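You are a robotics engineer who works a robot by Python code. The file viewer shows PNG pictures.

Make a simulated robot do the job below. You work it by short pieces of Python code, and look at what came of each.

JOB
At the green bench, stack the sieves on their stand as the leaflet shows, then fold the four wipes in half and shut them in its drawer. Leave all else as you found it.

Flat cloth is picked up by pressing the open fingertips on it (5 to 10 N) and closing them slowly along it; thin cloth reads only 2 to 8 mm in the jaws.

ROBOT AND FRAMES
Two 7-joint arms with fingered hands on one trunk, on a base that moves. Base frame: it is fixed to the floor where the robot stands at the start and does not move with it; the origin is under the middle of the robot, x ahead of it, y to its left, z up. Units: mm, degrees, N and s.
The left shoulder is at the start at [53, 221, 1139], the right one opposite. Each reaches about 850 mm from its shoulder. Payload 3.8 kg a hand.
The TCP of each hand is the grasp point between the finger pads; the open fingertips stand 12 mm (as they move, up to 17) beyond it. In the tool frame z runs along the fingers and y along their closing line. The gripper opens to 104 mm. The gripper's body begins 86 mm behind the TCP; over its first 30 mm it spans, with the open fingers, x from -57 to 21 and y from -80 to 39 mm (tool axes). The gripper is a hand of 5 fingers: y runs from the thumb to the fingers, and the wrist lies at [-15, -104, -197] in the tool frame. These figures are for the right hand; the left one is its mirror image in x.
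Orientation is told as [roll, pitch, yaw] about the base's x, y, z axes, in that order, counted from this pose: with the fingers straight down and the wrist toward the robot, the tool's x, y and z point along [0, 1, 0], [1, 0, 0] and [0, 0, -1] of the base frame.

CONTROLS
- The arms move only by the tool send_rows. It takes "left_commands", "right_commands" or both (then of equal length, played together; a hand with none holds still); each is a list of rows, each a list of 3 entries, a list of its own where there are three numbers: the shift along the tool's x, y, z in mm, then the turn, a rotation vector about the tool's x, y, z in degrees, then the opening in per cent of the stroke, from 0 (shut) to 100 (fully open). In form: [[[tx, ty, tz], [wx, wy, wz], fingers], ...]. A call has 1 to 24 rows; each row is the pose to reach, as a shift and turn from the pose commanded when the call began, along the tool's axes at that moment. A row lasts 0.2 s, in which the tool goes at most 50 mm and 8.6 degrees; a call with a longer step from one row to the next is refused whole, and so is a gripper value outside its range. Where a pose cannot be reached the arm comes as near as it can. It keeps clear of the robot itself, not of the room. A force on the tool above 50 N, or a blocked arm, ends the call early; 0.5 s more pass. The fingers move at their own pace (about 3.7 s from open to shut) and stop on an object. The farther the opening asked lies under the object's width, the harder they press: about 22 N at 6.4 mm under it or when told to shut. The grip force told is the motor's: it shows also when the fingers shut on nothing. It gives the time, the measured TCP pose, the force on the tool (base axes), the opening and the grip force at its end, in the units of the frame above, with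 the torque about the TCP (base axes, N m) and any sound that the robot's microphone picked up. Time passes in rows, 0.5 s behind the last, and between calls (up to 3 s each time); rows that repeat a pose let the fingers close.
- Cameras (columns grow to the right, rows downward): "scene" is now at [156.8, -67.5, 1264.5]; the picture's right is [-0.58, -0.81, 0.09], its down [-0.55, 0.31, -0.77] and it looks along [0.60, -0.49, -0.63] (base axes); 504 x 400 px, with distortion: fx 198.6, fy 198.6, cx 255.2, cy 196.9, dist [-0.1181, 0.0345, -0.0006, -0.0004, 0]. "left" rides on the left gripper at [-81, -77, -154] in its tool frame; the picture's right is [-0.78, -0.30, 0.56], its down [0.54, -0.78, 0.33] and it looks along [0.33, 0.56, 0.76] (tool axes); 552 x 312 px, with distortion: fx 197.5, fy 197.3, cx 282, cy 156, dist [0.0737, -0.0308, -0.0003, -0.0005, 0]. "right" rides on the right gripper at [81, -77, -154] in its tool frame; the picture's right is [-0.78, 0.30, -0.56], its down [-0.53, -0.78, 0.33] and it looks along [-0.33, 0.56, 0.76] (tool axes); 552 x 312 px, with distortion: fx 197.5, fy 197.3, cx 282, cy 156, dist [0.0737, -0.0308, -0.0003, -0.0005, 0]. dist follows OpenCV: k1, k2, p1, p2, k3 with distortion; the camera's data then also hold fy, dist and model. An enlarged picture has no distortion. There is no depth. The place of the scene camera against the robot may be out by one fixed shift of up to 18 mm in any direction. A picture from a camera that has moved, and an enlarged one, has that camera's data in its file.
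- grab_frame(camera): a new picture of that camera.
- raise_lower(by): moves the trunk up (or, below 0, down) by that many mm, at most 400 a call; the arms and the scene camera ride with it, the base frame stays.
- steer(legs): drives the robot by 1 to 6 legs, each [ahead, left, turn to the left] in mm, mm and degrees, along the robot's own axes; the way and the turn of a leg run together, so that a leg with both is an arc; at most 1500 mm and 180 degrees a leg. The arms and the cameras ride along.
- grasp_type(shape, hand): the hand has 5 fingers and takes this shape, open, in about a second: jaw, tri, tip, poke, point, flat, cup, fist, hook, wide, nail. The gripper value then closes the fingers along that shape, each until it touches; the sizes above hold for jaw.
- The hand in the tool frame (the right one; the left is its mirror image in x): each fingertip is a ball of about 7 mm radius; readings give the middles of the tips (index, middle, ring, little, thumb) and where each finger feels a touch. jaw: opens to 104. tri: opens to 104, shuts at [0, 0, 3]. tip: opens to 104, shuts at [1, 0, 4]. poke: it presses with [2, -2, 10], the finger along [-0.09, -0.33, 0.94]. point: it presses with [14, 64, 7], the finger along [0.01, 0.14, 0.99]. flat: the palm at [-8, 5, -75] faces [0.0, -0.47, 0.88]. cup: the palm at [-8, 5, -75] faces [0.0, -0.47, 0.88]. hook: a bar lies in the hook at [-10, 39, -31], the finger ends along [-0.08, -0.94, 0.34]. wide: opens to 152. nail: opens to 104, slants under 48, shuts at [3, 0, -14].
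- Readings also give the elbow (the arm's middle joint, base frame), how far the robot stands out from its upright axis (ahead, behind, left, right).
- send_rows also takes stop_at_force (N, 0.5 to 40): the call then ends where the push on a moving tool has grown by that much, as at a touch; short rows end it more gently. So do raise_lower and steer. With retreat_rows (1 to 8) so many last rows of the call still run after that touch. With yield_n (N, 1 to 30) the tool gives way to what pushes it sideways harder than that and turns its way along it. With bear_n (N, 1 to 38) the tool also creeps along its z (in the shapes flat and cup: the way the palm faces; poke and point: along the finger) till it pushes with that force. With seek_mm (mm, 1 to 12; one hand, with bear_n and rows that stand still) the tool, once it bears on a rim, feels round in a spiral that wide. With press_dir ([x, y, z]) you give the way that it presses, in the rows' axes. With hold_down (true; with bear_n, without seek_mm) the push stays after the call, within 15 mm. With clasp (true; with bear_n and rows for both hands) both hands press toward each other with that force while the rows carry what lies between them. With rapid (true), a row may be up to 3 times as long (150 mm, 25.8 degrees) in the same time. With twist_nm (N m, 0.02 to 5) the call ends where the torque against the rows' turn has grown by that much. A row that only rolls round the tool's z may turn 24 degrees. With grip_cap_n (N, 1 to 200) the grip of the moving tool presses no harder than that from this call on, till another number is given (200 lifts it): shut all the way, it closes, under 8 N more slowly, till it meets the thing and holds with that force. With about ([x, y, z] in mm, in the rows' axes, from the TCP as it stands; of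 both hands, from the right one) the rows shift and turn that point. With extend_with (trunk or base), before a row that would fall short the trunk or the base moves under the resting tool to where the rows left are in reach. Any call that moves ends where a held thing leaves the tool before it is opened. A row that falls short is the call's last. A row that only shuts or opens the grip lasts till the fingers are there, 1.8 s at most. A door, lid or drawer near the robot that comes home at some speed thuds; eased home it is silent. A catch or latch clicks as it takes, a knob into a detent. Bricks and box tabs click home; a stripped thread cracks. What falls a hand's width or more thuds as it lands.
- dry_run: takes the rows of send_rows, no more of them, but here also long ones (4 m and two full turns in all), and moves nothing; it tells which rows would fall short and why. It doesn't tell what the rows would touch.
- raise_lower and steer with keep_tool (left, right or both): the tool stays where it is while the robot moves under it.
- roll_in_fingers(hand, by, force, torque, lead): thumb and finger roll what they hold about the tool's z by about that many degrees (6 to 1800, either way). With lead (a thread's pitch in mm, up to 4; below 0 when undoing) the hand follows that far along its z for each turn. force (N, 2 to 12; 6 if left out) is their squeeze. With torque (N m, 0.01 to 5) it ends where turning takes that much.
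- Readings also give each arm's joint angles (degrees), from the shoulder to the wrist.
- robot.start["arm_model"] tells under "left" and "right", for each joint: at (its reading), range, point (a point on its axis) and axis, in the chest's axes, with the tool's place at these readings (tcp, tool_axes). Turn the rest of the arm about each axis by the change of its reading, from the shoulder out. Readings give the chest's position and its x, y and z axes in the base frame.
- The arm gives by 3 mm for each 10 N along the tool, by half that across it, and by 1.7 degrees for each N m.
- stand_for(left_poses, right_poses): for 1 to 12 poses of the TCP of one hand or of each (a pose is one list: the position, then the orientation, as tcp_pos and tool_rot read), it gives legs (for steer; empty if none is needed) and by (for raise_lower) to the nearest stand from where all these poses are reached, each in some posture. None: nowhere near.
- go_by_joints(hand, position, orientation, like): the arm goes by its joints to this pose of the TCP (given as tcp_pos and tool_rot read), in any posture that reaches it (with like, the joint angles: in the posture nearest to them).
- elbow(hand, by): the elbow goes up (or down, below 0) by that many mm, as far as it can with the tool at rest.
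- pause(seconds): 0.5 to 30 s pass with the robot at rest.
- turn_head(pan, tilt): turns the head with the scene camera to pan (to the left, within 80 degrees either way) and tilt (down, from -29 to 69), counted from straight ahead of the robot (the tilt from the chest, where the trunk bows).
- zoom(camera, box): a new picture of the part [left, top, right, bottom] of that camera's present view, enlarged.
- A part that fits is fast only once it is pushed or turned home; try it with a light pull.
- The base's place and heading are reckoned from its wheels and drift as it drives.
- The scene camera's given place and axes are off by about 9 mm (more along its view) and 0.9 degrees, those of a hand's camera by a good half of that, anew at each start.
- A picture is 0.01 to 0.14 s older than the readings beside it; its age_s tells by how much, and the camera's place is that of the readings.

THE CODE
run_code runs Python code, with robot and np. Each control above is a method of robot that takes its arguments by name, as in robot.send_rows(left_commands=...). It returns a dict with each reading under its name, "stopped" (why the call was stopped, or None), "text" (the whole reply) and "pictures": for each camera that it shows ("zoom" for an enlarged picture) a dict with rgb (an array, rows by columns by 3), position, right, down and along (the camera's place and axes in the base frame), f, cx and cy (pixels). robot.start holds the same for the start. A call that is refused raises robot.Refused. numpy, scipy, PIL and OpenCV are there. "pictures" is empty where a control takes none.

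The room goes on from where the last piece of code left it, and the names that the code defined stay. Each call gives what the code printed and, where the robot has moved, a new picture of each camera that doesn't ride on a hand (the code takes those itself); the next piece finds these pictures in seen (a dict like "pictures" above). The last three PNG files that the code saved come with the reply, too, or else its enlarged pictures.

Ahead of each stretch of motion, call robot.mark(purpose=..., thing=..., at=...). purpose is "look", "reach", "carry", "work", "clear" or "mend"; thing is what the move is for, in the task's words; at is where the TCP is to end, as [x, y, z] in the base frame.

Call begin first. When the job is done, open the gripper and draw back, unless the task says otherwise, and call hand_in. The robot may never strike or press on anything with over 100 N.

Request:
begin()

```text
The code runs in /workdir/runs/start0.
time_s: 0.0
left_tcp_pos: [365.5, -35.0, 816.8]
left_tool_rot: [0.2, -0.3, 0.2]
left_force: [0.0, 0.0, 0.0]
left_torque: [0.0, 0.0, 0.0]
left_opening: 103.6
left_gripper_force: 0.1
left_shape: jaw
left_fingertips: [[-5.7, 58.5, 2.7], [11.2, 59.2, 4.0], [28.1, 60.3, -0.6], [43.1, 56.9, -19.2], [0.3, -59.3, 1.7]]
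left_joint angles: [13.8, 3.1, -52.0, 124.5, -23.6, -100.6, 43.6]
left_elbow: [98.0, 213.0, 849.1]
right_tcp_pos: [391.8, -393.9, 869.9]
right_tool_rot: [-0.4, 0.2, -0.2]
right_force: [0.0, 0.0, 0.0]
right_torque: [0.0, 0.0, 0.0]
right_opening: 103.6
right_gripper_force: 0.0
right_shape: jaw
right_fingertips: [[6.4, 57.2, 3.2], [-10.9, 59.2, 3.7], [-27.9, 58.9, -0.3], [-43.8, 56.5, -19.4], [-0.3, -59.3, 2.5]]
right_joint angles: [14.8, 125.8, -39.6, 132.0, 48.6, -16.8, 70.0]
right_elbow: [58.9, -469.1, 1296.0]
trunk travel left (down, up): [-218.0, 238.0]
robot x, y, heading: [-2.6, -2.4, -0.1]
stands out: [470.0, 320.0, 290.0, 540.0]
chest position: [13.5, -0.2, 1145.0]
chest axes: [[0.9888, 0.0, -0.1495], [0.0, 1.0, 0.0001], [0.1495, -0.0001, 0.9888]]
head pan, tilt: [-35.7, 32.2]
at 0 s; pictures: scene
```

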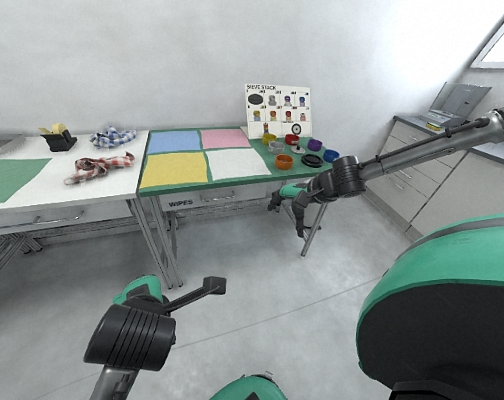

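```python
import numpy as np, cv2
from PIL import Image
print(robot.start.keys())
print(robot.start['arm_model'])
print({k:(v if k!='rgb' else v.shape) for k,v in robot.start['pictures']['scene'].items()})
r=robot.zoom(camera='scene',box=[235,75,325,145])
print(r['text'])
print({k:(v if k!='rgb' else v.shape) for k,v in r['pictures']['zoom'].items()})
r=robot.zoom(camera='scene',box=[250,120,350,185])
r=robot.zoom(camera='scene',box=[130,110,290,230])
```

```text
dict_keys(['stopped', 'text', 'time_s', 'left_tcp_pos', 'left_tool_rot', 'left_force', 'left_torque', 'left_opening', 'left_gripper_force', 'left_shape', 'left_fingertips', 'left_joint angles', 'left_elbow', 'right_tcp_pos', 'right_tool_rot', 'right_force', 'right_torque', 'right_opening', 'right_gripper_force', 'right_shape', 'right_fingertips', 'right_joint angles', 'right_elbow', 'trunk travel left (down, up)', 'robot x, y, heading', 'stands out', 'chest position', 'chest axes', 'head pan, tilt', 'pictures', 'arm_model'])
{'left': {'at': [13.79, 3.06, -52.03, 124.55, -23.63, -100.64, 43.61], 'range': [[-66.0, 170.0], [-23.0, 147.0], [-147.0, 147.0], [2.0, 144.0], [-164.0, 164.0], [-115.0, 115.0], [-172.0, 172.0]], 'point': [[39.8, 152.2, 0.2], [39.8, 221.2, 0.2], [60.7, 225.9, -84.7], [127.3, 213.5, -279.8], [181.7, 130.4, -234.8], [263.1, -21.0, -92.7], [302.6, -20.7, -131.0]], 'axis': [[0.0, -1.0, 0.0001], [0.9711, 0.0, 0.2386], [-0.2382, -0.0532, 0.9697], [-0.7578, -0.6143, -0.2199], [-0.3652, 0.6786, -0.6373], [-0.4776, -0.7242, -0.4974], [-0.7179, -0.0048, 0.6961]], 'slides': [False, False, False, False, False, False, False], 'tcp': [396.8, -35.0, -271.5], 'tool_axes': [[-0.0036, 1.0, 0.0032], [0.988, 0.0031, 0.1544], [0.1544, 0.0037, -0.988]]}, 'right': {'at': [14.8, 125.82, -39.59, 131.97, 48.59, -16.84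, 70.02], 'range': [[-66.0, 170.0], [-23.0, 147.0], [-147.0, 147.0], [2.0, 144.0], [-164.0, 164.0], [-115.0, 115.0], [-172.0, 172.0]], 'point': [[39.8, -151.9, 0.3], [39.8, -221.0, 0.3], [26.7, -292.0, 49.8], [22.0, -468.8, 156.5], [115.0, -466.2, 99.7], [282.8, -407.1, -34.9], [321.9, -407.5, -73.5]], 'axis': [[0.0, -1.0, 0.0001], [-0.9668, 0.0, -0.2556], [-0.1496, -0.8108, 0.5658], [0.4565, 0.451, 0.767], [0.7521, 0.2649, -0.6034], [0.6584, -0.341, 0.671], [0.7118, -0.0077, -0.7024]], 'slides': [False, False, False, False, False, False, False], 'tcp': [414.9, -393.8, -214.9], 'tool_axes': [[0.0049, 1.0, -0.006], [0.9893, -0.004, 0.1458], [0.1458, -0.0067, -0.9893]]}}
{'position': array([ 156.8,  -67.5, 1264.5]), 'right': array([-0.5768, -0.8122,  0.0871]), 'down': array([-0.5545,  0.311 , -0.7719]), 'along': array([ 0.5998, -0.4936, -0.6297]), 'f': 198.6, 'cx': 255.2, 'cy': 196.9, 'fy': 198.6, 'dist': array([-0.1181,  0.0345, -0.0006, -0.0004,  0.    ]), 'model': 'radial', 'age_s': 0.043, 'rgb': (400, 504, 3)}
5.17 times; it has an f, cx and cy of its own
{'position': array([ 156.8,  -67.5, 1264.5]), 'right': array([-0.5768, -0.8122,  0.0871]), 'down': array([-0.5545,  0.311 , -0.7719]), 'along': array([ 0.5998, -0.4936, -0.6297]), 'f': 1026.1, 'cx': 115.3, 'cy': 665.8, 'age_s': 0.043, 'rgb': (396, 504, 3)}
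at 0 s; pictures: 002_zoom.png, 003_zoom.png, 004_zoom.png
```

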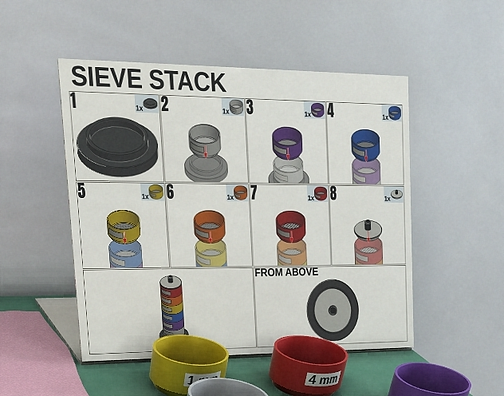

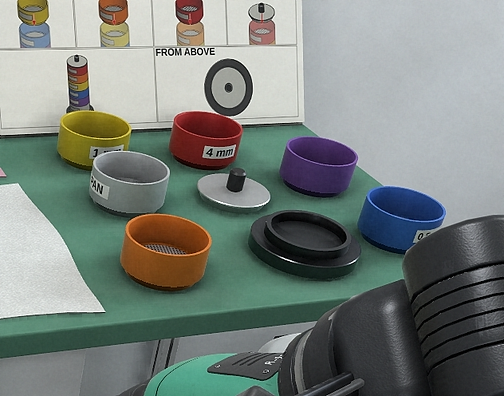

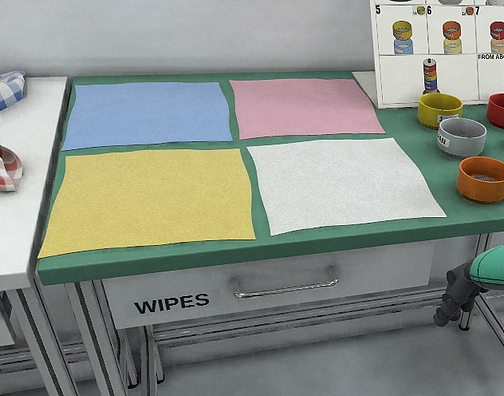

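```python
def zz(box,name,cam='scene',up=2):
    r=robot.zoom(camera=cam,box=box)
    p=r['pictures']['zoom']
    im=Image.fromarray(p['rgb']); im=im.resize((im.width*up,im.height*up),Image.LANCZOS); im.save(name)
    return p
p1=zz([243,82,315,140],'a.png')
p2=zz([255,128,345,178],'b.png')
p3=zz([250,108,290,140],'c.png')
```

```text
at 0 s; pictures: a.png, b.png, c.png
```

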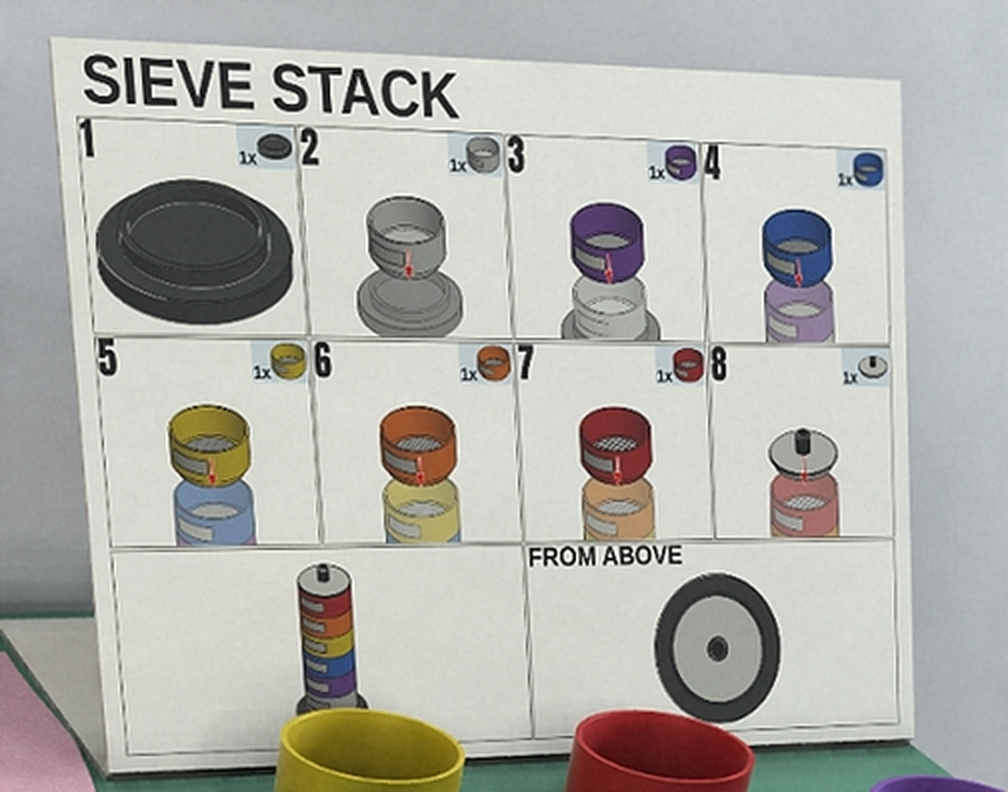

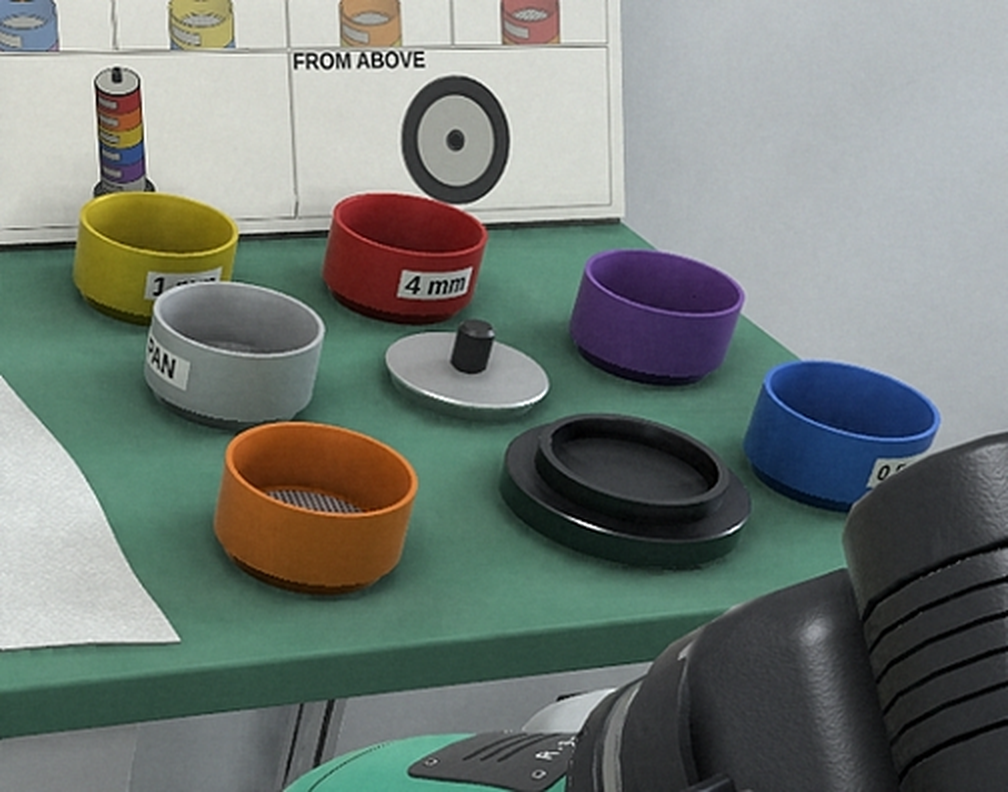

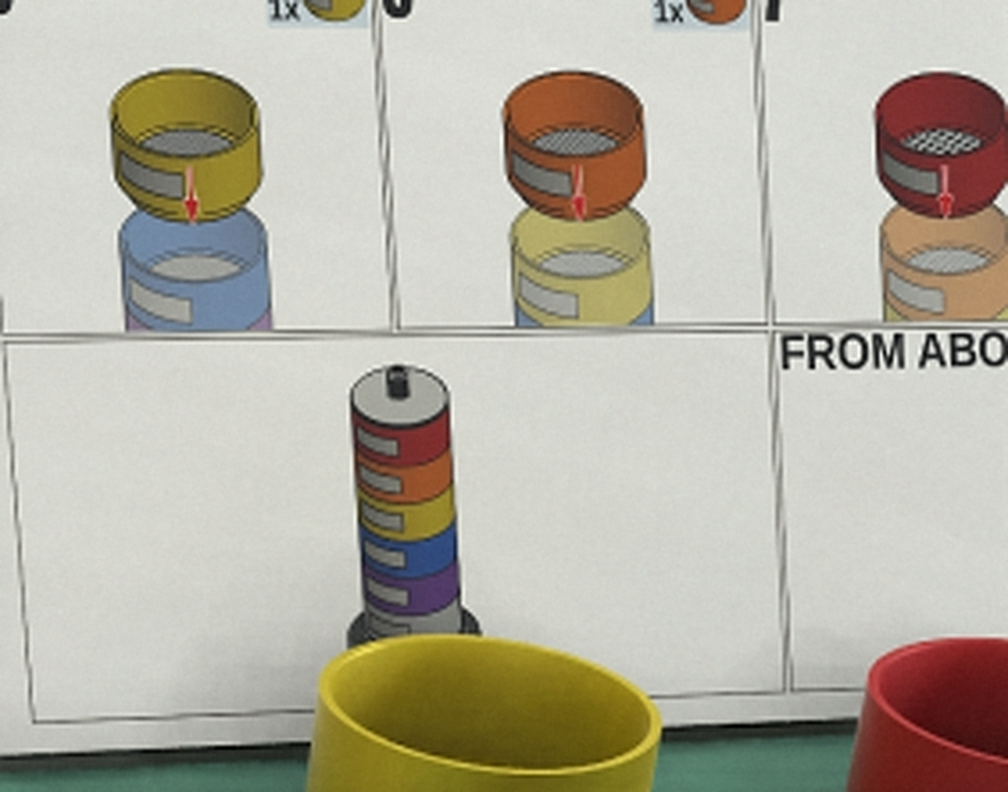

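```python
from scipy.spatial.transform import Rotation as Rot
from scipy.optimize import least_squares
np.set_printoptions(precision=1,suppress=True,linewidth=160)
def K_(p): return np.array([[p['f'],0,p['cx']],[0,p.get('fy',p['f']),p['cy']],[0,0,1.]])
def Rm(p):
    M=np.array([p['right'],p['down'],p['along']],float).T
    u,s,vt=np.linalg.svd(M); return u@vt
def ray(p,u,v):
    d=p.get('dist')
    if d is not None:
        x=cv2.undistortPointsIter(np.array([[[u,v]]],float),K_(p),np.array(d,float),None,None,(3,100,1e-9))[0,0]
    else: x=np.array([(u-p['cx'])/p['f'],(v-p['cy'])/p['f']])
    w=Rm(p)@np.array([x[0],x[1],1.]); return w/np.linalg.norm(w)
def onz(p,u,v,z):
    w=ray(p,u,v); o=np.array(p['position'],float); return o+w*(z-o[2])/w[2]
def proj(p,P):
    P=np.atleast_2d(np.array(P,float)); c=(P-np.array(p['position']))@Rm(p)
    d=p.get('dist'); d=np.zeros(5) if d is None else np.array(d,float)
    return cv2.projectPoints(c,np.zeros(3),np.zeros(3),K_(p),d)[0][:,0]
S0=robot.start['pictures']['scene']
Image.fromarray(S0['rgb']).resize((1512,1200),Image.LANCZOS).save('a.png')
pb=zz([120,160,250,300],'b.png')
pc=zz([260,150,380,270],'c.png')
```

```text
at 0 s; pictures: a.png, b.png, c.png
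```

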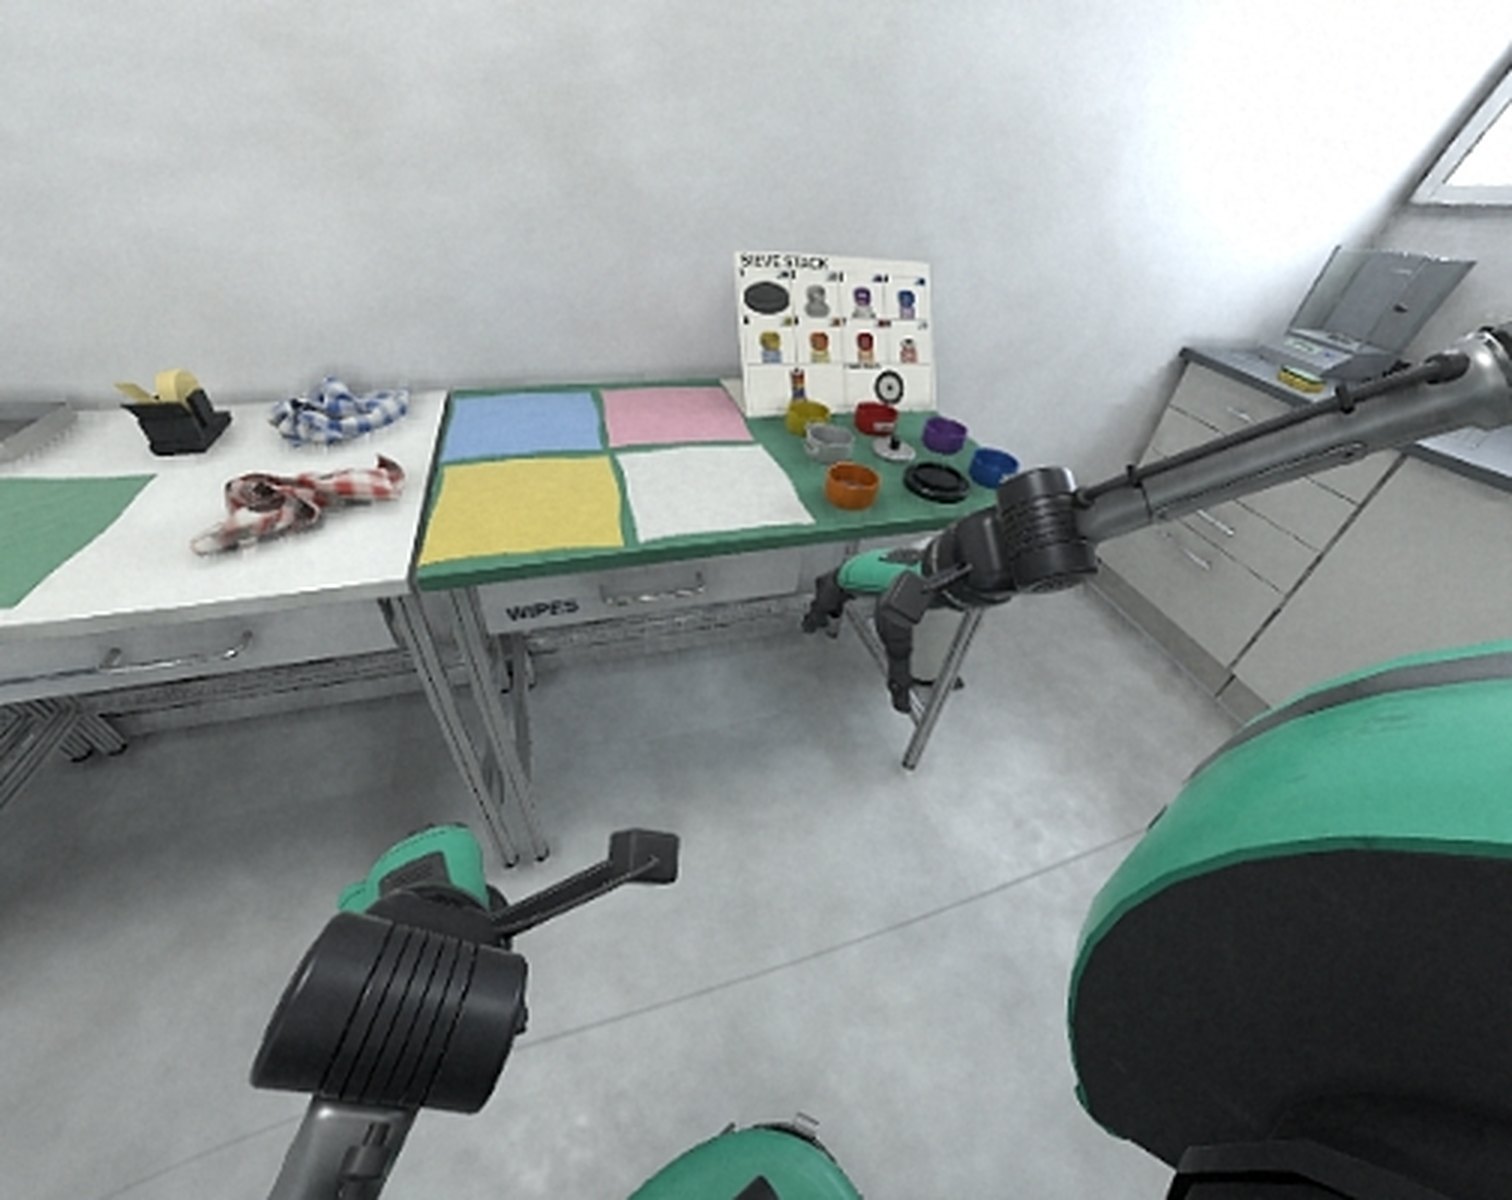

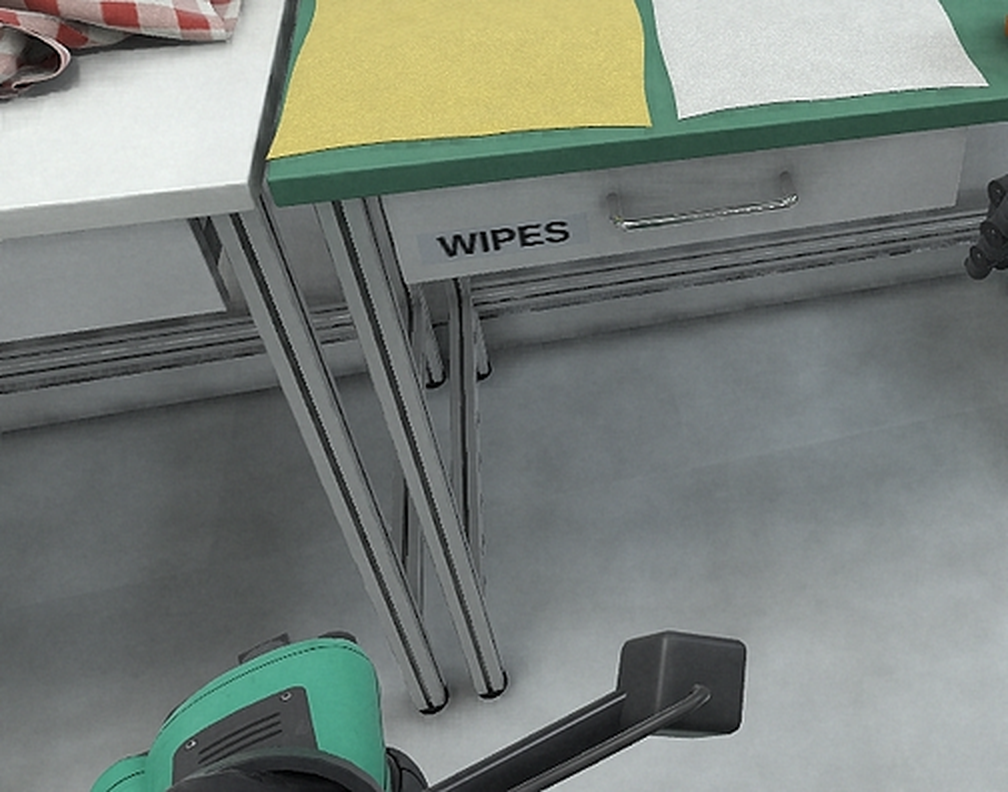

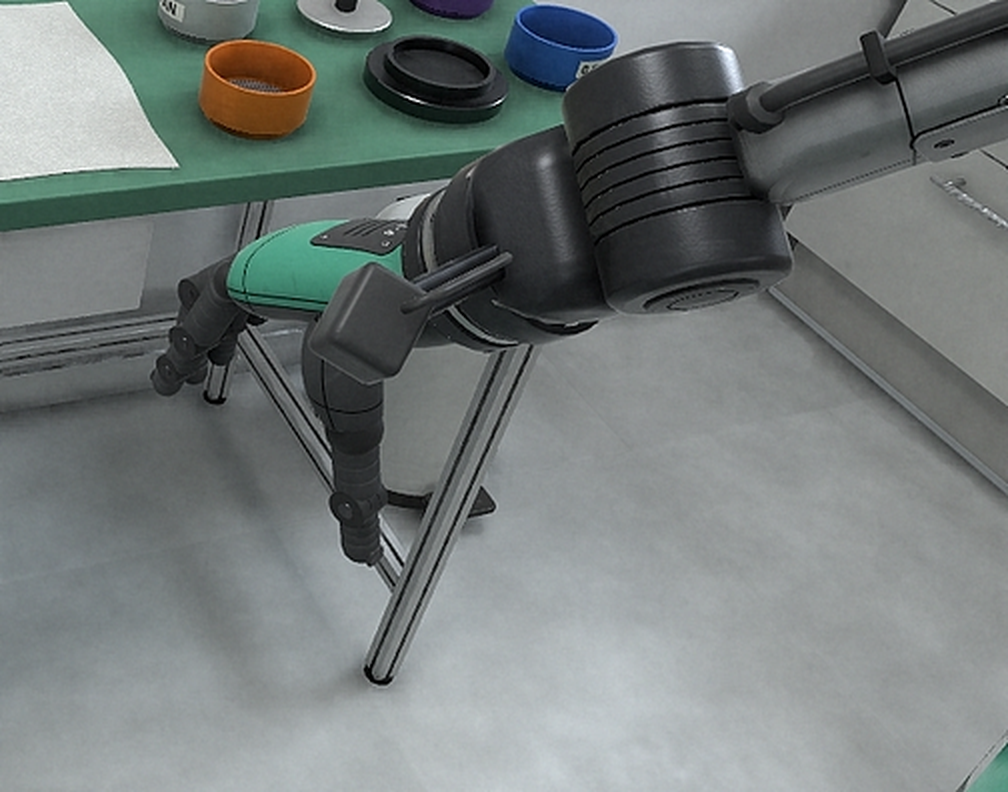

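```python
def z2(u,v): return (u-0.5)/2,(v-0.5)/2
print('LF foot',onz(pb,*z2(492,690),0),'LB foot',onz(pb,*z2(482,374),0))
print('RF foot',onz(pc,*z2(379,677),0),'RB foot',onz(pc,*z2(214,398),0))
for z in (700,750,800,850,900):
    print(z,'FL',onz(pb,*z2(268,179),z),'front',onz(pc,*z2(500,148),z),onz(pc,*z2(0,205),z),'BL',onz(S0,150,130,z),'BR',onz(S0,312,136,z))
    print('   stand',onz(p2,*z2(628,490),z+12),'dia',np.linalg.norm(onz(p2,*z2(503,470),z+12)-onz(p2,*z2(751,512),z+12)),'pan dia',np.linalg.norm(onz(p2,*z2(153,306),z+45)-onz(p2,*z2(325,332),z+45)))
```

```text
LF foot [ 859.6 -104.     0. ] LB foot [1344.6 -253.1    0. ]
RF foot [ 598.1 -970.7    0. ] RB foot [ 1081.7 -1116.3     0. ]
700 FL [976.9 -73.8 700. ] front [ 691.  -983.3  700. ] [ 830.  -531.1  700. ] BL [1705.  -280.5  700. ] BR [ 1098.1 -1356.    700. ]
   stand [  793.8 -1008.8   712. ] dia 137.4552563105253 pan dia 101.00871908315254
750 FL [904.3 -73.3 750. ] front [ 643.7 -902.2  750. ] [ 770.4 -490.1  750. ] BL [1567.8 -261.7  750. ] BR [ 1014.7 -1241.9   750. ]
   stand [ 736.1 -923.6  762. ] dia 125.01586659916576 pan dia 91.28699443607331
800 FL [831.6 -72.7 800. ] front [ 596.4 -821.1  800. ] [ 710.8 -449.   800. ] BL [1430.7 -242.8  800. ] BR [  931.3 -1127.8   800. ]
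   stand [ 678.5 -838.4  812. ] dia 112.57647688780604 pan dia 81.565269788994
850 FL [759.  -72.2 850. ] front [ 549.1 -740.   850. ] [ 651.1 -407.9  850. ] BL [1293.6 -223.9  850. ] BR [  848.  -1013.6   850. ]
   stand [ 620.8 -753.2  862. ] dia 100.13708717644617 pan dia 71.84354514191502
900 FL [686.3 -71.6 900. ] front [ 501.8 -658.9  900. ] [ 591.5 -366.9  900. ] BL [1156.5 -205.1  900. ] BR [ 764.6 -899.5  900. ]
   stand [ 563.2 -668.   912. ] dia 87.69769746508646 pan dia 62.12182049483578
at 0 s; pictures: none, as the robot has not moved
```

```python
R0=np.array([[0,1,0],[1,0,0],[0,0,-1.]]).T
def RT(rpy): return Rot.from_euler('xyz',rpy,degrees=True).as_matrix()@R0
def RPY(R): return Rot.from_matrix(R@R0.T).as_euler('xyz',degrees=True)
def Rz(a): return Rot.from_euler('z',a,degrees=True).as_matrix()
Bh=-17.2
def toB(P): return (Rz(Bh).T@np.array(P,float))
def frB(P): return (Rz(Bh)@np.array(P,float))
print('cabinet foot',toB(onz(S0,407,232,0)),toB(onz(S0,362,197,0)),toB(onz(S0,420,243,0)))
H=820
rim={'yellow':(157,222),'red':(408,222),'pan':(238,317),'purple':(663,281),'blue':(850,400),'orange':(321,467)}
for k,(u,v) in rim.items(): print(k,toB(onz(p2,*z2(u,v),H+42)))
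print('stand',toB(onz(p2,*z2(632,458),H+20)),'lid',toB(onz(p2,*z2(468,370),H+10)))
print('leaflet',toB(onz(p1,*z2(108,772),H)),toB(onz(p1,*z2(912,738),H)))
for n,(u,v) in {'yFL':(420,565),'yFR':(624,544),'yBL':(447,465),'yBR':(608,455),'wFL':(638,540),'wFR':(815,523),'wBR':(762,445),'bBL':(455,397),'pBR':(720,387),'pFR':(754,441)}.items(): print(n,toB(onz(S0,u/3-.33,v/3-.33,H)))
print('front',toB(onz(pb,*z2(268,179),H)),toB(onz(pc,*z2(500,148),H)))
print('pedal',toB(onz(pc,*z2(495,510),20)))
import inspect
print([m for m in dir(robot) if not m.startswith('_')])
```

```text
cabinet foot [  790.5 -1892.1     0. ] [ 1355.3 -1802.3     0. ] [  648.1 -1903.9     0. ]
yellow [1098.4 -439.9  862. ]
red [1084.6 -570.5  862. ]
pan [ 991.3 -437.5  862. ]
purple [1002.3 -668.6  862. ]
blue [ 873.6 -686.   862. ]
orange [ 854.2 -415.5  862. ]
stand [ 877.  -581.9  840. ] lid [ 986.6 -560.8  830. ]
leaflet [1177.2 -351.7  820. ] [1172.1 -761.7  820. ]
yFL [813.  168.9 820. ]
yFR [807.2 -76.1 820. ]
yBL [1070.4  160.1  820. ]
yBR [1058.8  -83.5  820. ]
wFL [812.6 -94.8 820. ]
wFR [ 807.6 -340.2  820. ]
wBR [1056.  -341.9  820. ]
bBL [1350.9  171.9  820. ]
pBR [1330.3 -339.   820. ]
pFR [1073.  -332.8  820. ]
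front [788.1 168.1 820. ] [ 784.9 -582.6  820. ]
pedal [ 1046.2 -1033.2    20. ]
['Refused', 'start']
at 0 s; pictures: none, as the robot has not moved
```

```python
def pose(Pb,yaw=0): return list(map(float,frB(Pb)))+[0,0,Bh+yaw]
ps=[pose([1098,-440,850]),pose([1085,-570,850]),pose([1002,-669,850]),pose([874,-686,850]),pose([854,-415,850]),pose([877,-582,1120]),pose([1085,-570,1100])]
r=robot.stand_for(right_poses=ps); print(r)
ps=[pose([1098,-440,850],45),pose([1085,-570,850],-45),pose([1002,-669,850],60),pose([874,-686,850],-45),pose([854,-415,850],60),pose([877,-582,1120],60),pose([877,-582,1120],-60)]
r=robot.stand_for(right_poses=ps); print(r)
```

```text
{'stopped': None, 'text': 'legs: [[300.0, -375.0, 0.0]]\nby: 0.0', 'legs': [[300.0, -375.0, 0.0]], 'by': 0.0, 'pictures': {}}
{'stopped': None, 'text': 'legs: [[375.0, -375.0, 0.0]]\nby: 0.0', 'legs': [[375.0, -375.0, 0.0]], 'by': 0.0, 'pictures': {}}
at 0 s; pictures: scene
```

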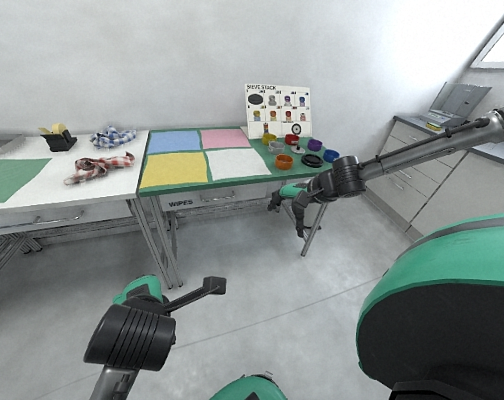

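```python
LAST={}
def upd(r,show=True):
    global LAST
    LAST=r
    if show: brief(r)
    return r
def brief(r):
    s=f"t={r.get('time_s')} stop={r.get('stopped')}"
    for h in ('left','right'):
        if h+'_tcp_pos' in r: s+=f"\n {h}: {r[h+'_tcp_pos']} {r[h+'_tool_rot']} F{r[h+'_force']} T{r[h+'_torque']} op{r[h+'_opening']} g{r[h+'_gripper_force']} q{r[h+'_joint angles']} el{r[h+'_elbow']}"
    print(s)
robot.mark(purpose='reach',thing='sieves on the green bench',at=[391.8,-393.9,1000])
r=robot.raise_lower(by=130); print(r['text']); LAST=r
```

```text
time_s: 2.2
left_tcp_pos: [365.4, -35.6, 945.6]
left_tool_rot: [0.3, -0.1, 0.2]
left_force: [0.1, 0.1, 0.3]
left_torque: [0.0, 0.02, -0.01]
left_opening: 103.6
left_gripper_force: 0.1
left_shape: jaw
left_fingertips: [[-5.7, 58.5, 2.7], [11.2, 59.2, 4.0], [28.1, 60.3, -0.6], [43.1, 56.9, -19.2], [0.3, -59.3, 1.7]]
left_joint angles: [11.5, 3.0, -49.5, 119.0, -19.1, -98.1, 44.0]
left_elbow: [88.2, 214.0, 991.1]
right_tcp_pos: [391.8, -394.5, 999.0]
right_tool_rot: [-0.5, 0.1, -0.4]
right_force: [-0.1, -0.5, 0.0]
right_torque: [0.06, -0.02, 0.03]
right_opening: 103.6
right_gripper_force: 0.1
right_shape: jaw
right_fingertips: [[6.4, 57.2, 3.2], [-10.9, 59.2, 3.7], [-27.9, 58.9, -0.3], [-43.8, 56.5, -19.4], [-0.3, -59.3, 2.5]]
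right_joint angles: [16.1, 110.8, -39.7, 126.1, 59.7, -29.0, 51.0]
right_elbow: [20.2, -501.1, 1366.1]
trunk travel left (down, up): [-348.0, 108.0]
robot x, y, heading: [-2.6, -2.4, -0.1]
stands out: [470.0, 320.0, 290.0, 570.0]
chest position: [-20.3, -0.5, 1277.5]
chest axes: [[0.9995, 0.0, -0.0327], [0.0, 1.0, 0.0003], [0.0327, -0.0003, 0.9995]]
head pan, tilt: [-35.7, 32.2]
at 2 s; pictures: scene
```

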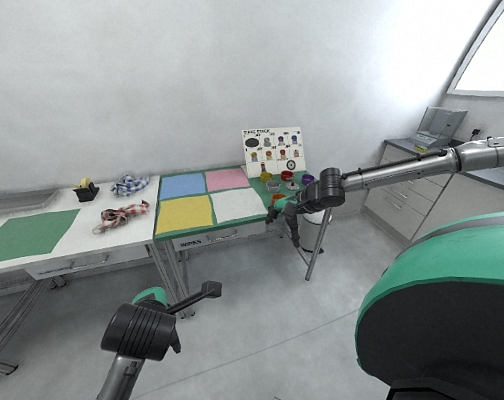

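```python
S1=seen['scene']
pS1w=zz([150,160,290,250],'a.png')
def leg_to(xy,hd,cur=None):
    x,y,h=cur if cur is not None else LAST['robot x, y, heading']
    d=Rz(h).T[:2,:2]@(np.array(xy[:2])-[x,y]); th=np.radians(hd-h)
    if abs(th)>1e-4:
        V=np.array([[np.sin(th),-(1-np.cos(th))],[1-np.cos(th),np.sin(th)]])/th
        d=np.linalg.solve(V,d)
    return [float(d[0]),float(d[1]),float(hd-h)]
lg=leg_to(frB([445,-400,0]),Bh); print(lg)
robot.mark(purpose='reach',thing='sieves on the green bench',at=[570,-1000,1000])
r=robot.steer(legs=[lg]); print(r['text']); LAST=r
r=robot.turn_head(pan=-15,tilt=45); LAST=r
```

```text
[384.21938741042885, -460.65787118032154, -17.099999999999998]
time_s: 5.7
left_tcp_pos: [647.1, -652.9, 947.3]
left_tool_rot: [0.2, -0.2, -17.7]
left_force: [0.1, 0.3, 0.3]
left_torque: [-0.01, 0.04, -0.01]
left_opening: 103.6
left_gripper_force: 0.2
left_shape: jaw
left_fingertips: [[-5.7, 58.5, 2.7], [11.2, 59.2, 4.0], [28.1, 60.3, -0.6], [43.1, 56.9, -19.2], [0.3, -59.3, 1.7]]
left_joint angles: [11.6, 2.9, -49.5, 119.1, -19.1, -98.2, 44.0]
left_elbow: [460.0, -332.0, 990.9]
right_tcp_pos: [562.2, -1001.9, 1000.9]
right_tool_rot: [-0.5, 0.2, -18.2]
right_force: [-0.1, -0.4, 0.0]
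right_torque: [0.07, -0.02, 0.04]
right_opening: 103.6
right_gripper_force: 0.0
right_shape: jaw
right_fingertips: [[6.4, 57.2, 3.2], [-10.9, 59.2, 3.7], [-27.9, 58.9, -0.3], [-43.8, 56.5, -19.4], [-0.3, -59.3, 2.5]]
right_joint angles: [15.9, 110.9, -39.3, 126.0, 60.5, -29.2, 50.4]
right_elbow: [177.1, -992.0, 1365.9]
trunk travel left (down, up): [-348.0, 108.0]
robot x, y, heading: [311.8, -509.4, -18.0]
stands out: [470.0, 380.0, 290.0, 570.0]
chest position: [290.4, -500.5, 1277.1]
chest axes: [[0.9513, -0.3066, -0.0316], [0.3067, 0.9518, -0.0015], [0.0305, -0.0083, 0.9995]]
head pan, tilt: [-35.7, 32.2]
at 7 s; pictures: scene, a.png
```

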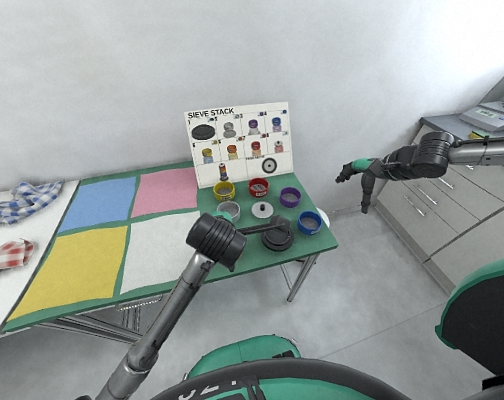

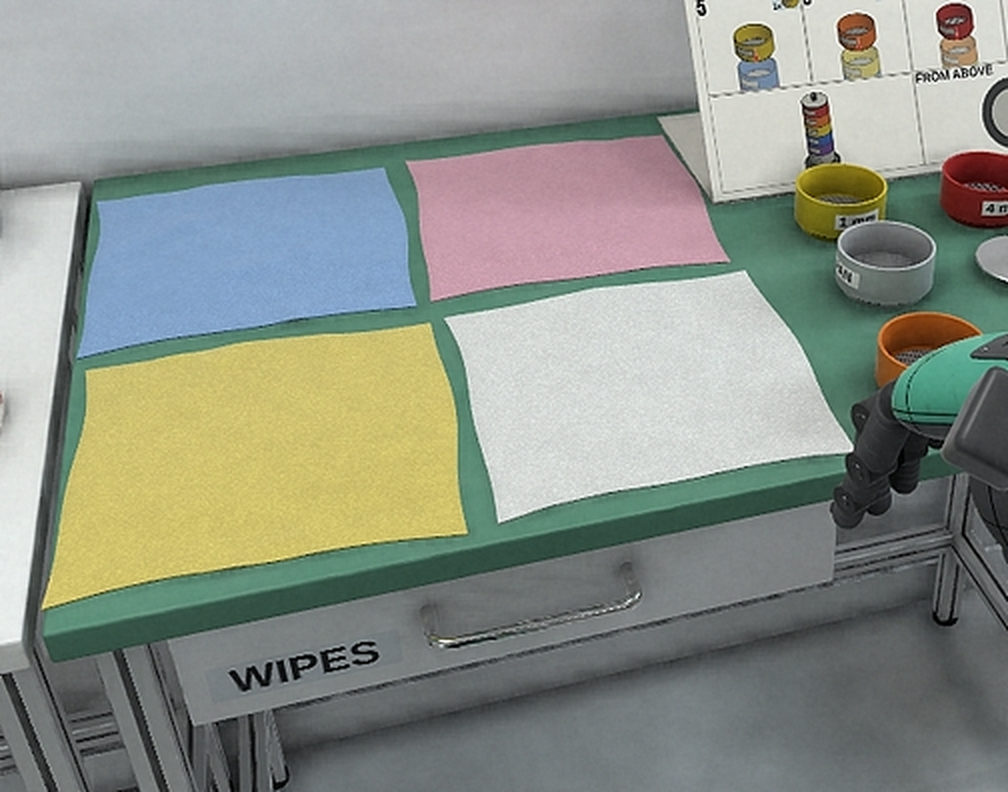

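```python
from scipy.spatial.transform import Slerp
CMD={}
def meas(h,r=None):
    r=r or LAST
    return np.array(r[h+'_tcp_pos'],float),RT(r[h+'_tool_rot'])
def sync(*hs):
    for h in hs or ('left','right'): CMD[h]=meas(h)
GR={'left':100.,'right':100.}
sync()
def interp(P0,R0_,g0,wps,step=40,astep=7,nmin=1,n=None):
    """wps: list of (P,R,g); piecewise, returns list of (P,R,g)"""
    out=[];P,R,g=P0,R0_,g0
    for w in wps:
        P1=P if w[0] is None else np.array(w[0],float); R1=R if w[1] is None else w[1]; g1=g if w[2] is None else w[2]
        rv=Rot.from_matrix(R.T@R1).as_rotvec()
        st=w[3] if len(w)>3 else step
        k=max(nmin,int(np.ceil(np.linalg.norm(P1-P)/st-1e-6)),int(np.ceil(np.degrees(np.linalg.norm(rv))/astep-1e-6)))
        if len(w)>4: k=w[4]
        for i in range(1,k+1):
            s=i/k; out.append((P+(P1-P)*s,R@Rot.from_rotvec(rv*s).as_matrix(),g1))
        P,R,g=P1,R1,g1
    return out
def torows(h,pts):
    P0,Rc=CMD[h]
    return [[[float(x) for x in Rc.T@(P-P0)],[float(x) for x in Rot.from_matrix(Rc.T@R).as_rotvec(degrees=True)],float(g)] for P,R,g in pts]
def path(h,wps,**k): return interp(*CMD[h],GR[h],wps,**k)
def play(left=None,right=None,show=True,**kw):
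    d={h:list(p) for h,p in (('left',left),('right',right)) if p is not None}
    n=max(len(p) for p in d.values())
    for p in d.values(): p+= [p[-1]]*(n-len(p))
    for i in range(0,n,24):
        r=robot.send_rows(**{h+'_commands':torows(h,p[i:i+24]) for h,p in d.items()},**kw)
        upd(r,False)
        for h,p in d.items():
            e=p[i:i+24][-1]; GR[h]=e[2]
            if r['stopped'] or any(k in kw for k in ('bear_n','yield_n','seek_mm','extend_with')): sync(h)
            else: CMD[h]=(e[0],e[1])
        if r['stopped']: break
    if show:
        print(f"t={r['time_s']} stop={r['stopped']}")
        for h in d: print(f" {h}: B{toB(r[h+'_tcp_pos'])} rpyB{RPY(Rz(Bh).T@RT(r[h+'_tool_rot']))} F{toB(r[h+'_force'])} T{np.round(Rz(Bh).T@np.array(r[h+'_torque']),2).tolist()} op{r[h+'_opening']} g{r[h+'_gripper_force']} q{r[h+'_joint angles']} elB{toB(r[h+'_elbow'])}")
        ex=[l for l in r['text'].split('\n') if not any(l.startswith(s) for s in ('time_s','left_tcp','left_tool','left_force','left_torque','left_opening','left_gripper','left_shape','left_fingertips','left_joint','left_elbow','right_tcp','right_tool','right_force','right_torque','right_opening','right_gripper','right_shape','right_fingertips','right_joint','right_elbow','trunk travel','robot x','stands out','chest ','head pan'))]
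        if ex: print('  >>',' | '.join(ex))
    return r
def RB(yaw=0,pitch=0,roll=0): return Rz(Bh)@RT([roll,pitch,yaw])
def dry(h,wps):
    pts=[(np.array(w[0],float),w[1],w[2] if w[2] is not None else GR[h]) for w in wps]
    r=robot.dry_run(**{h+'_commands':torows(h,pts)}); return r['text']
print(toB(CMD['left'][0]),toB(CMD['right'][0]))
tg=frB([790,-120,960])
print(dry('left',[(tg,RB(-20),100)]))
robot.mark(purpose='clear',thing='left hand out of the way of the sieves',at=tg.tolist())
r=play(left=path('left',[(tg,RB(-20),100)],step=45))
print(r['pictures'].keys())
```

```text
[ 812.3 -434.1  947. ] [ 834.4 -792.7 1000. ]
every row is in reach
left fingertips at the last pose, as now bent (base frame): [[761.0, -387.0, 957.0], [773.0, -375.0, 956.0], [784.0, -362.0, 960.0], [790.0, -348.0, 979.0], [672.0, -312.0, 958.0]]
t=9.0 stop=None
 left: B[ 789.9 -119.5  959.8] rpyB[ -0.3  -0.2 -19.9] F[0.  0.3 0.2] T[-0.04, 0.01, -0.01] op103.6 g0.1 q[-29.9, 46.9, 18.7, 138.5, 48.0, -66.6, 5.5] elB[ 393.7   46.6 1098. ]
  >> left joints allow a turn about the tool's z of: [210.0, -100.0]
dict_keys([])
at 9 s; pictures: scene
```

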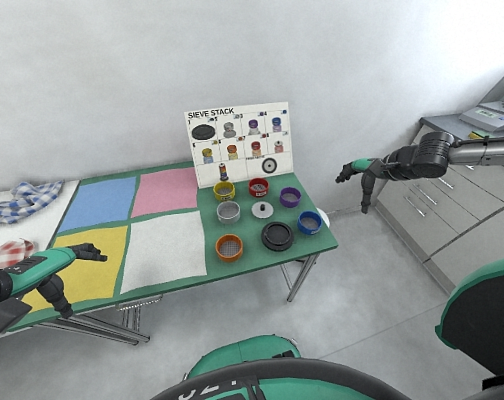

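```python
S2=seen['scene']
q1=zz([205,170,330,270],'a.png')
q2=zz([208,172,292,238],'b.png')
q3=zz([250,185,334,255],'c.png')
print({k:v for k,v in q1.items() if k!='rgb'})
```

```text
{'position': array([ 409.6, -568.8, 1388.4]), 'right': array([-0.5, -0.8,  0. ]), 'down': array([-0.6,  0.4, -0.7]), 'along': array([ 0.6, -0.4, -0.7]), 'f': 762.7, 'cx': 202.0, 'cy': 104.9, 'age_s': 0.047}
at 9 s; pictures: a.png, b.png, c.png
```

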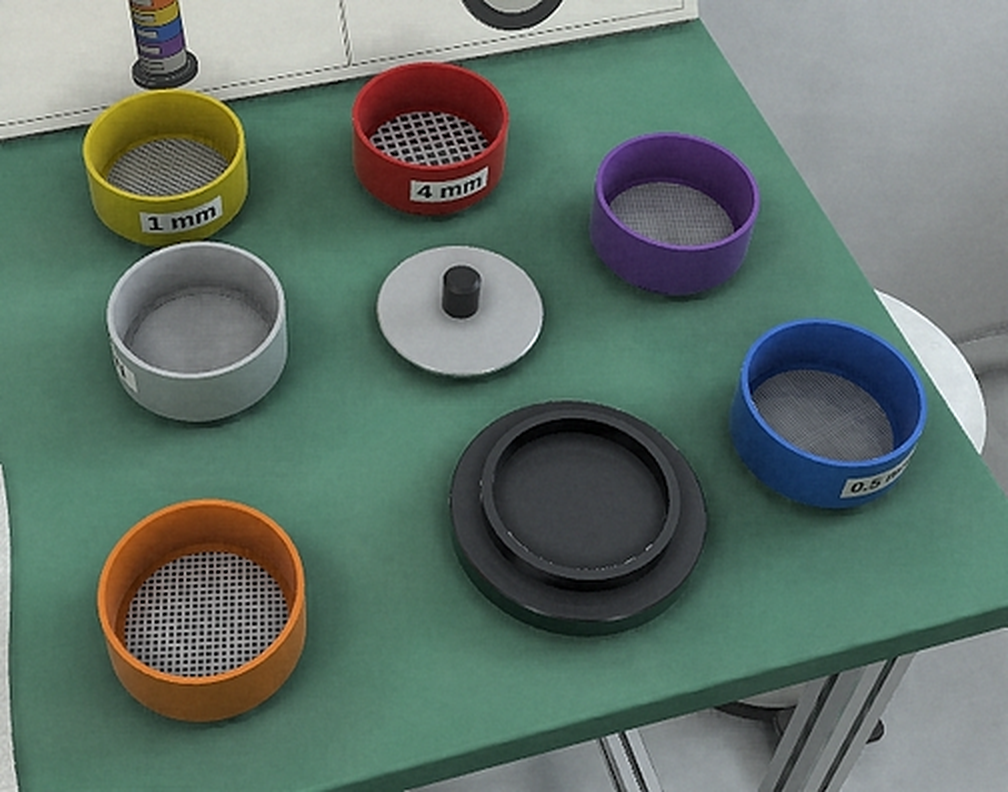

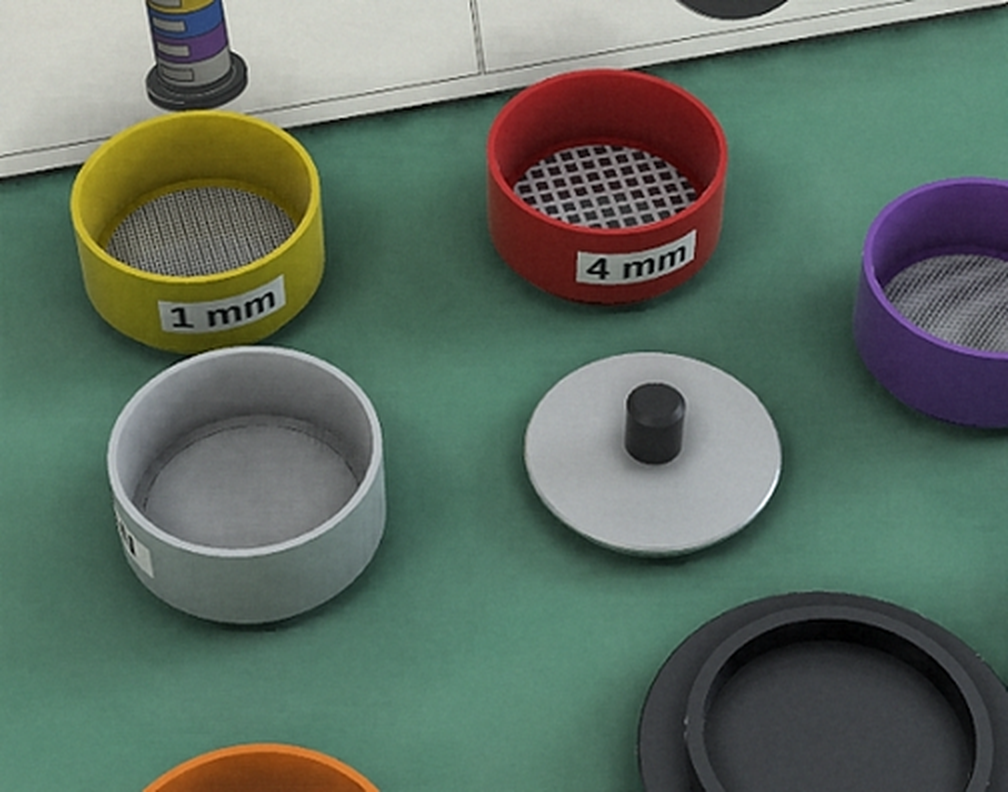

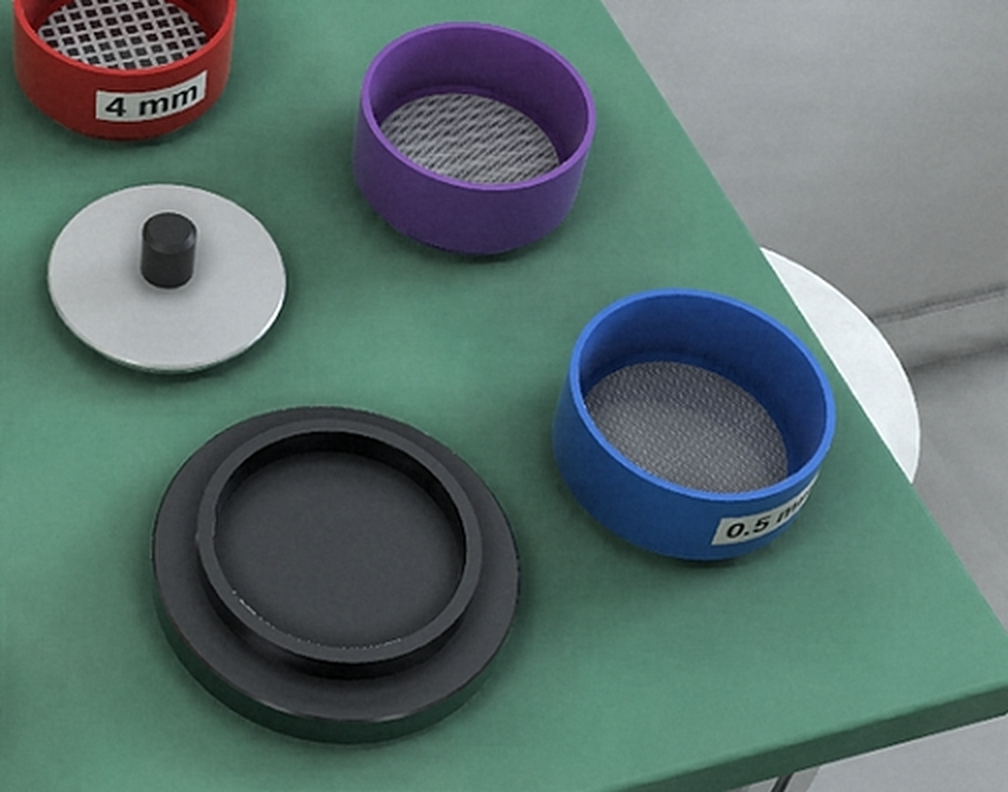

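```python
def grab(cam,name=None,up=2):
    r=robot.grab_frame(camera=cam); p=r['pictures'][cam]
    if name:
        im=Image.fromarray(p['rgb']); im.resize((im.width*up,im.height*up),Image.LANCZOS).save(name)
    return p
h1=grab('right','a.png')
l1=grab('left','b.png')
print(toB(h1['position']),toB(h1['along']))
```

```text
[ 759.8 -708.8 1154.2] [ 0.5 -0.3 -0.8]
at 9 s; pictures: a.png, b.png
```

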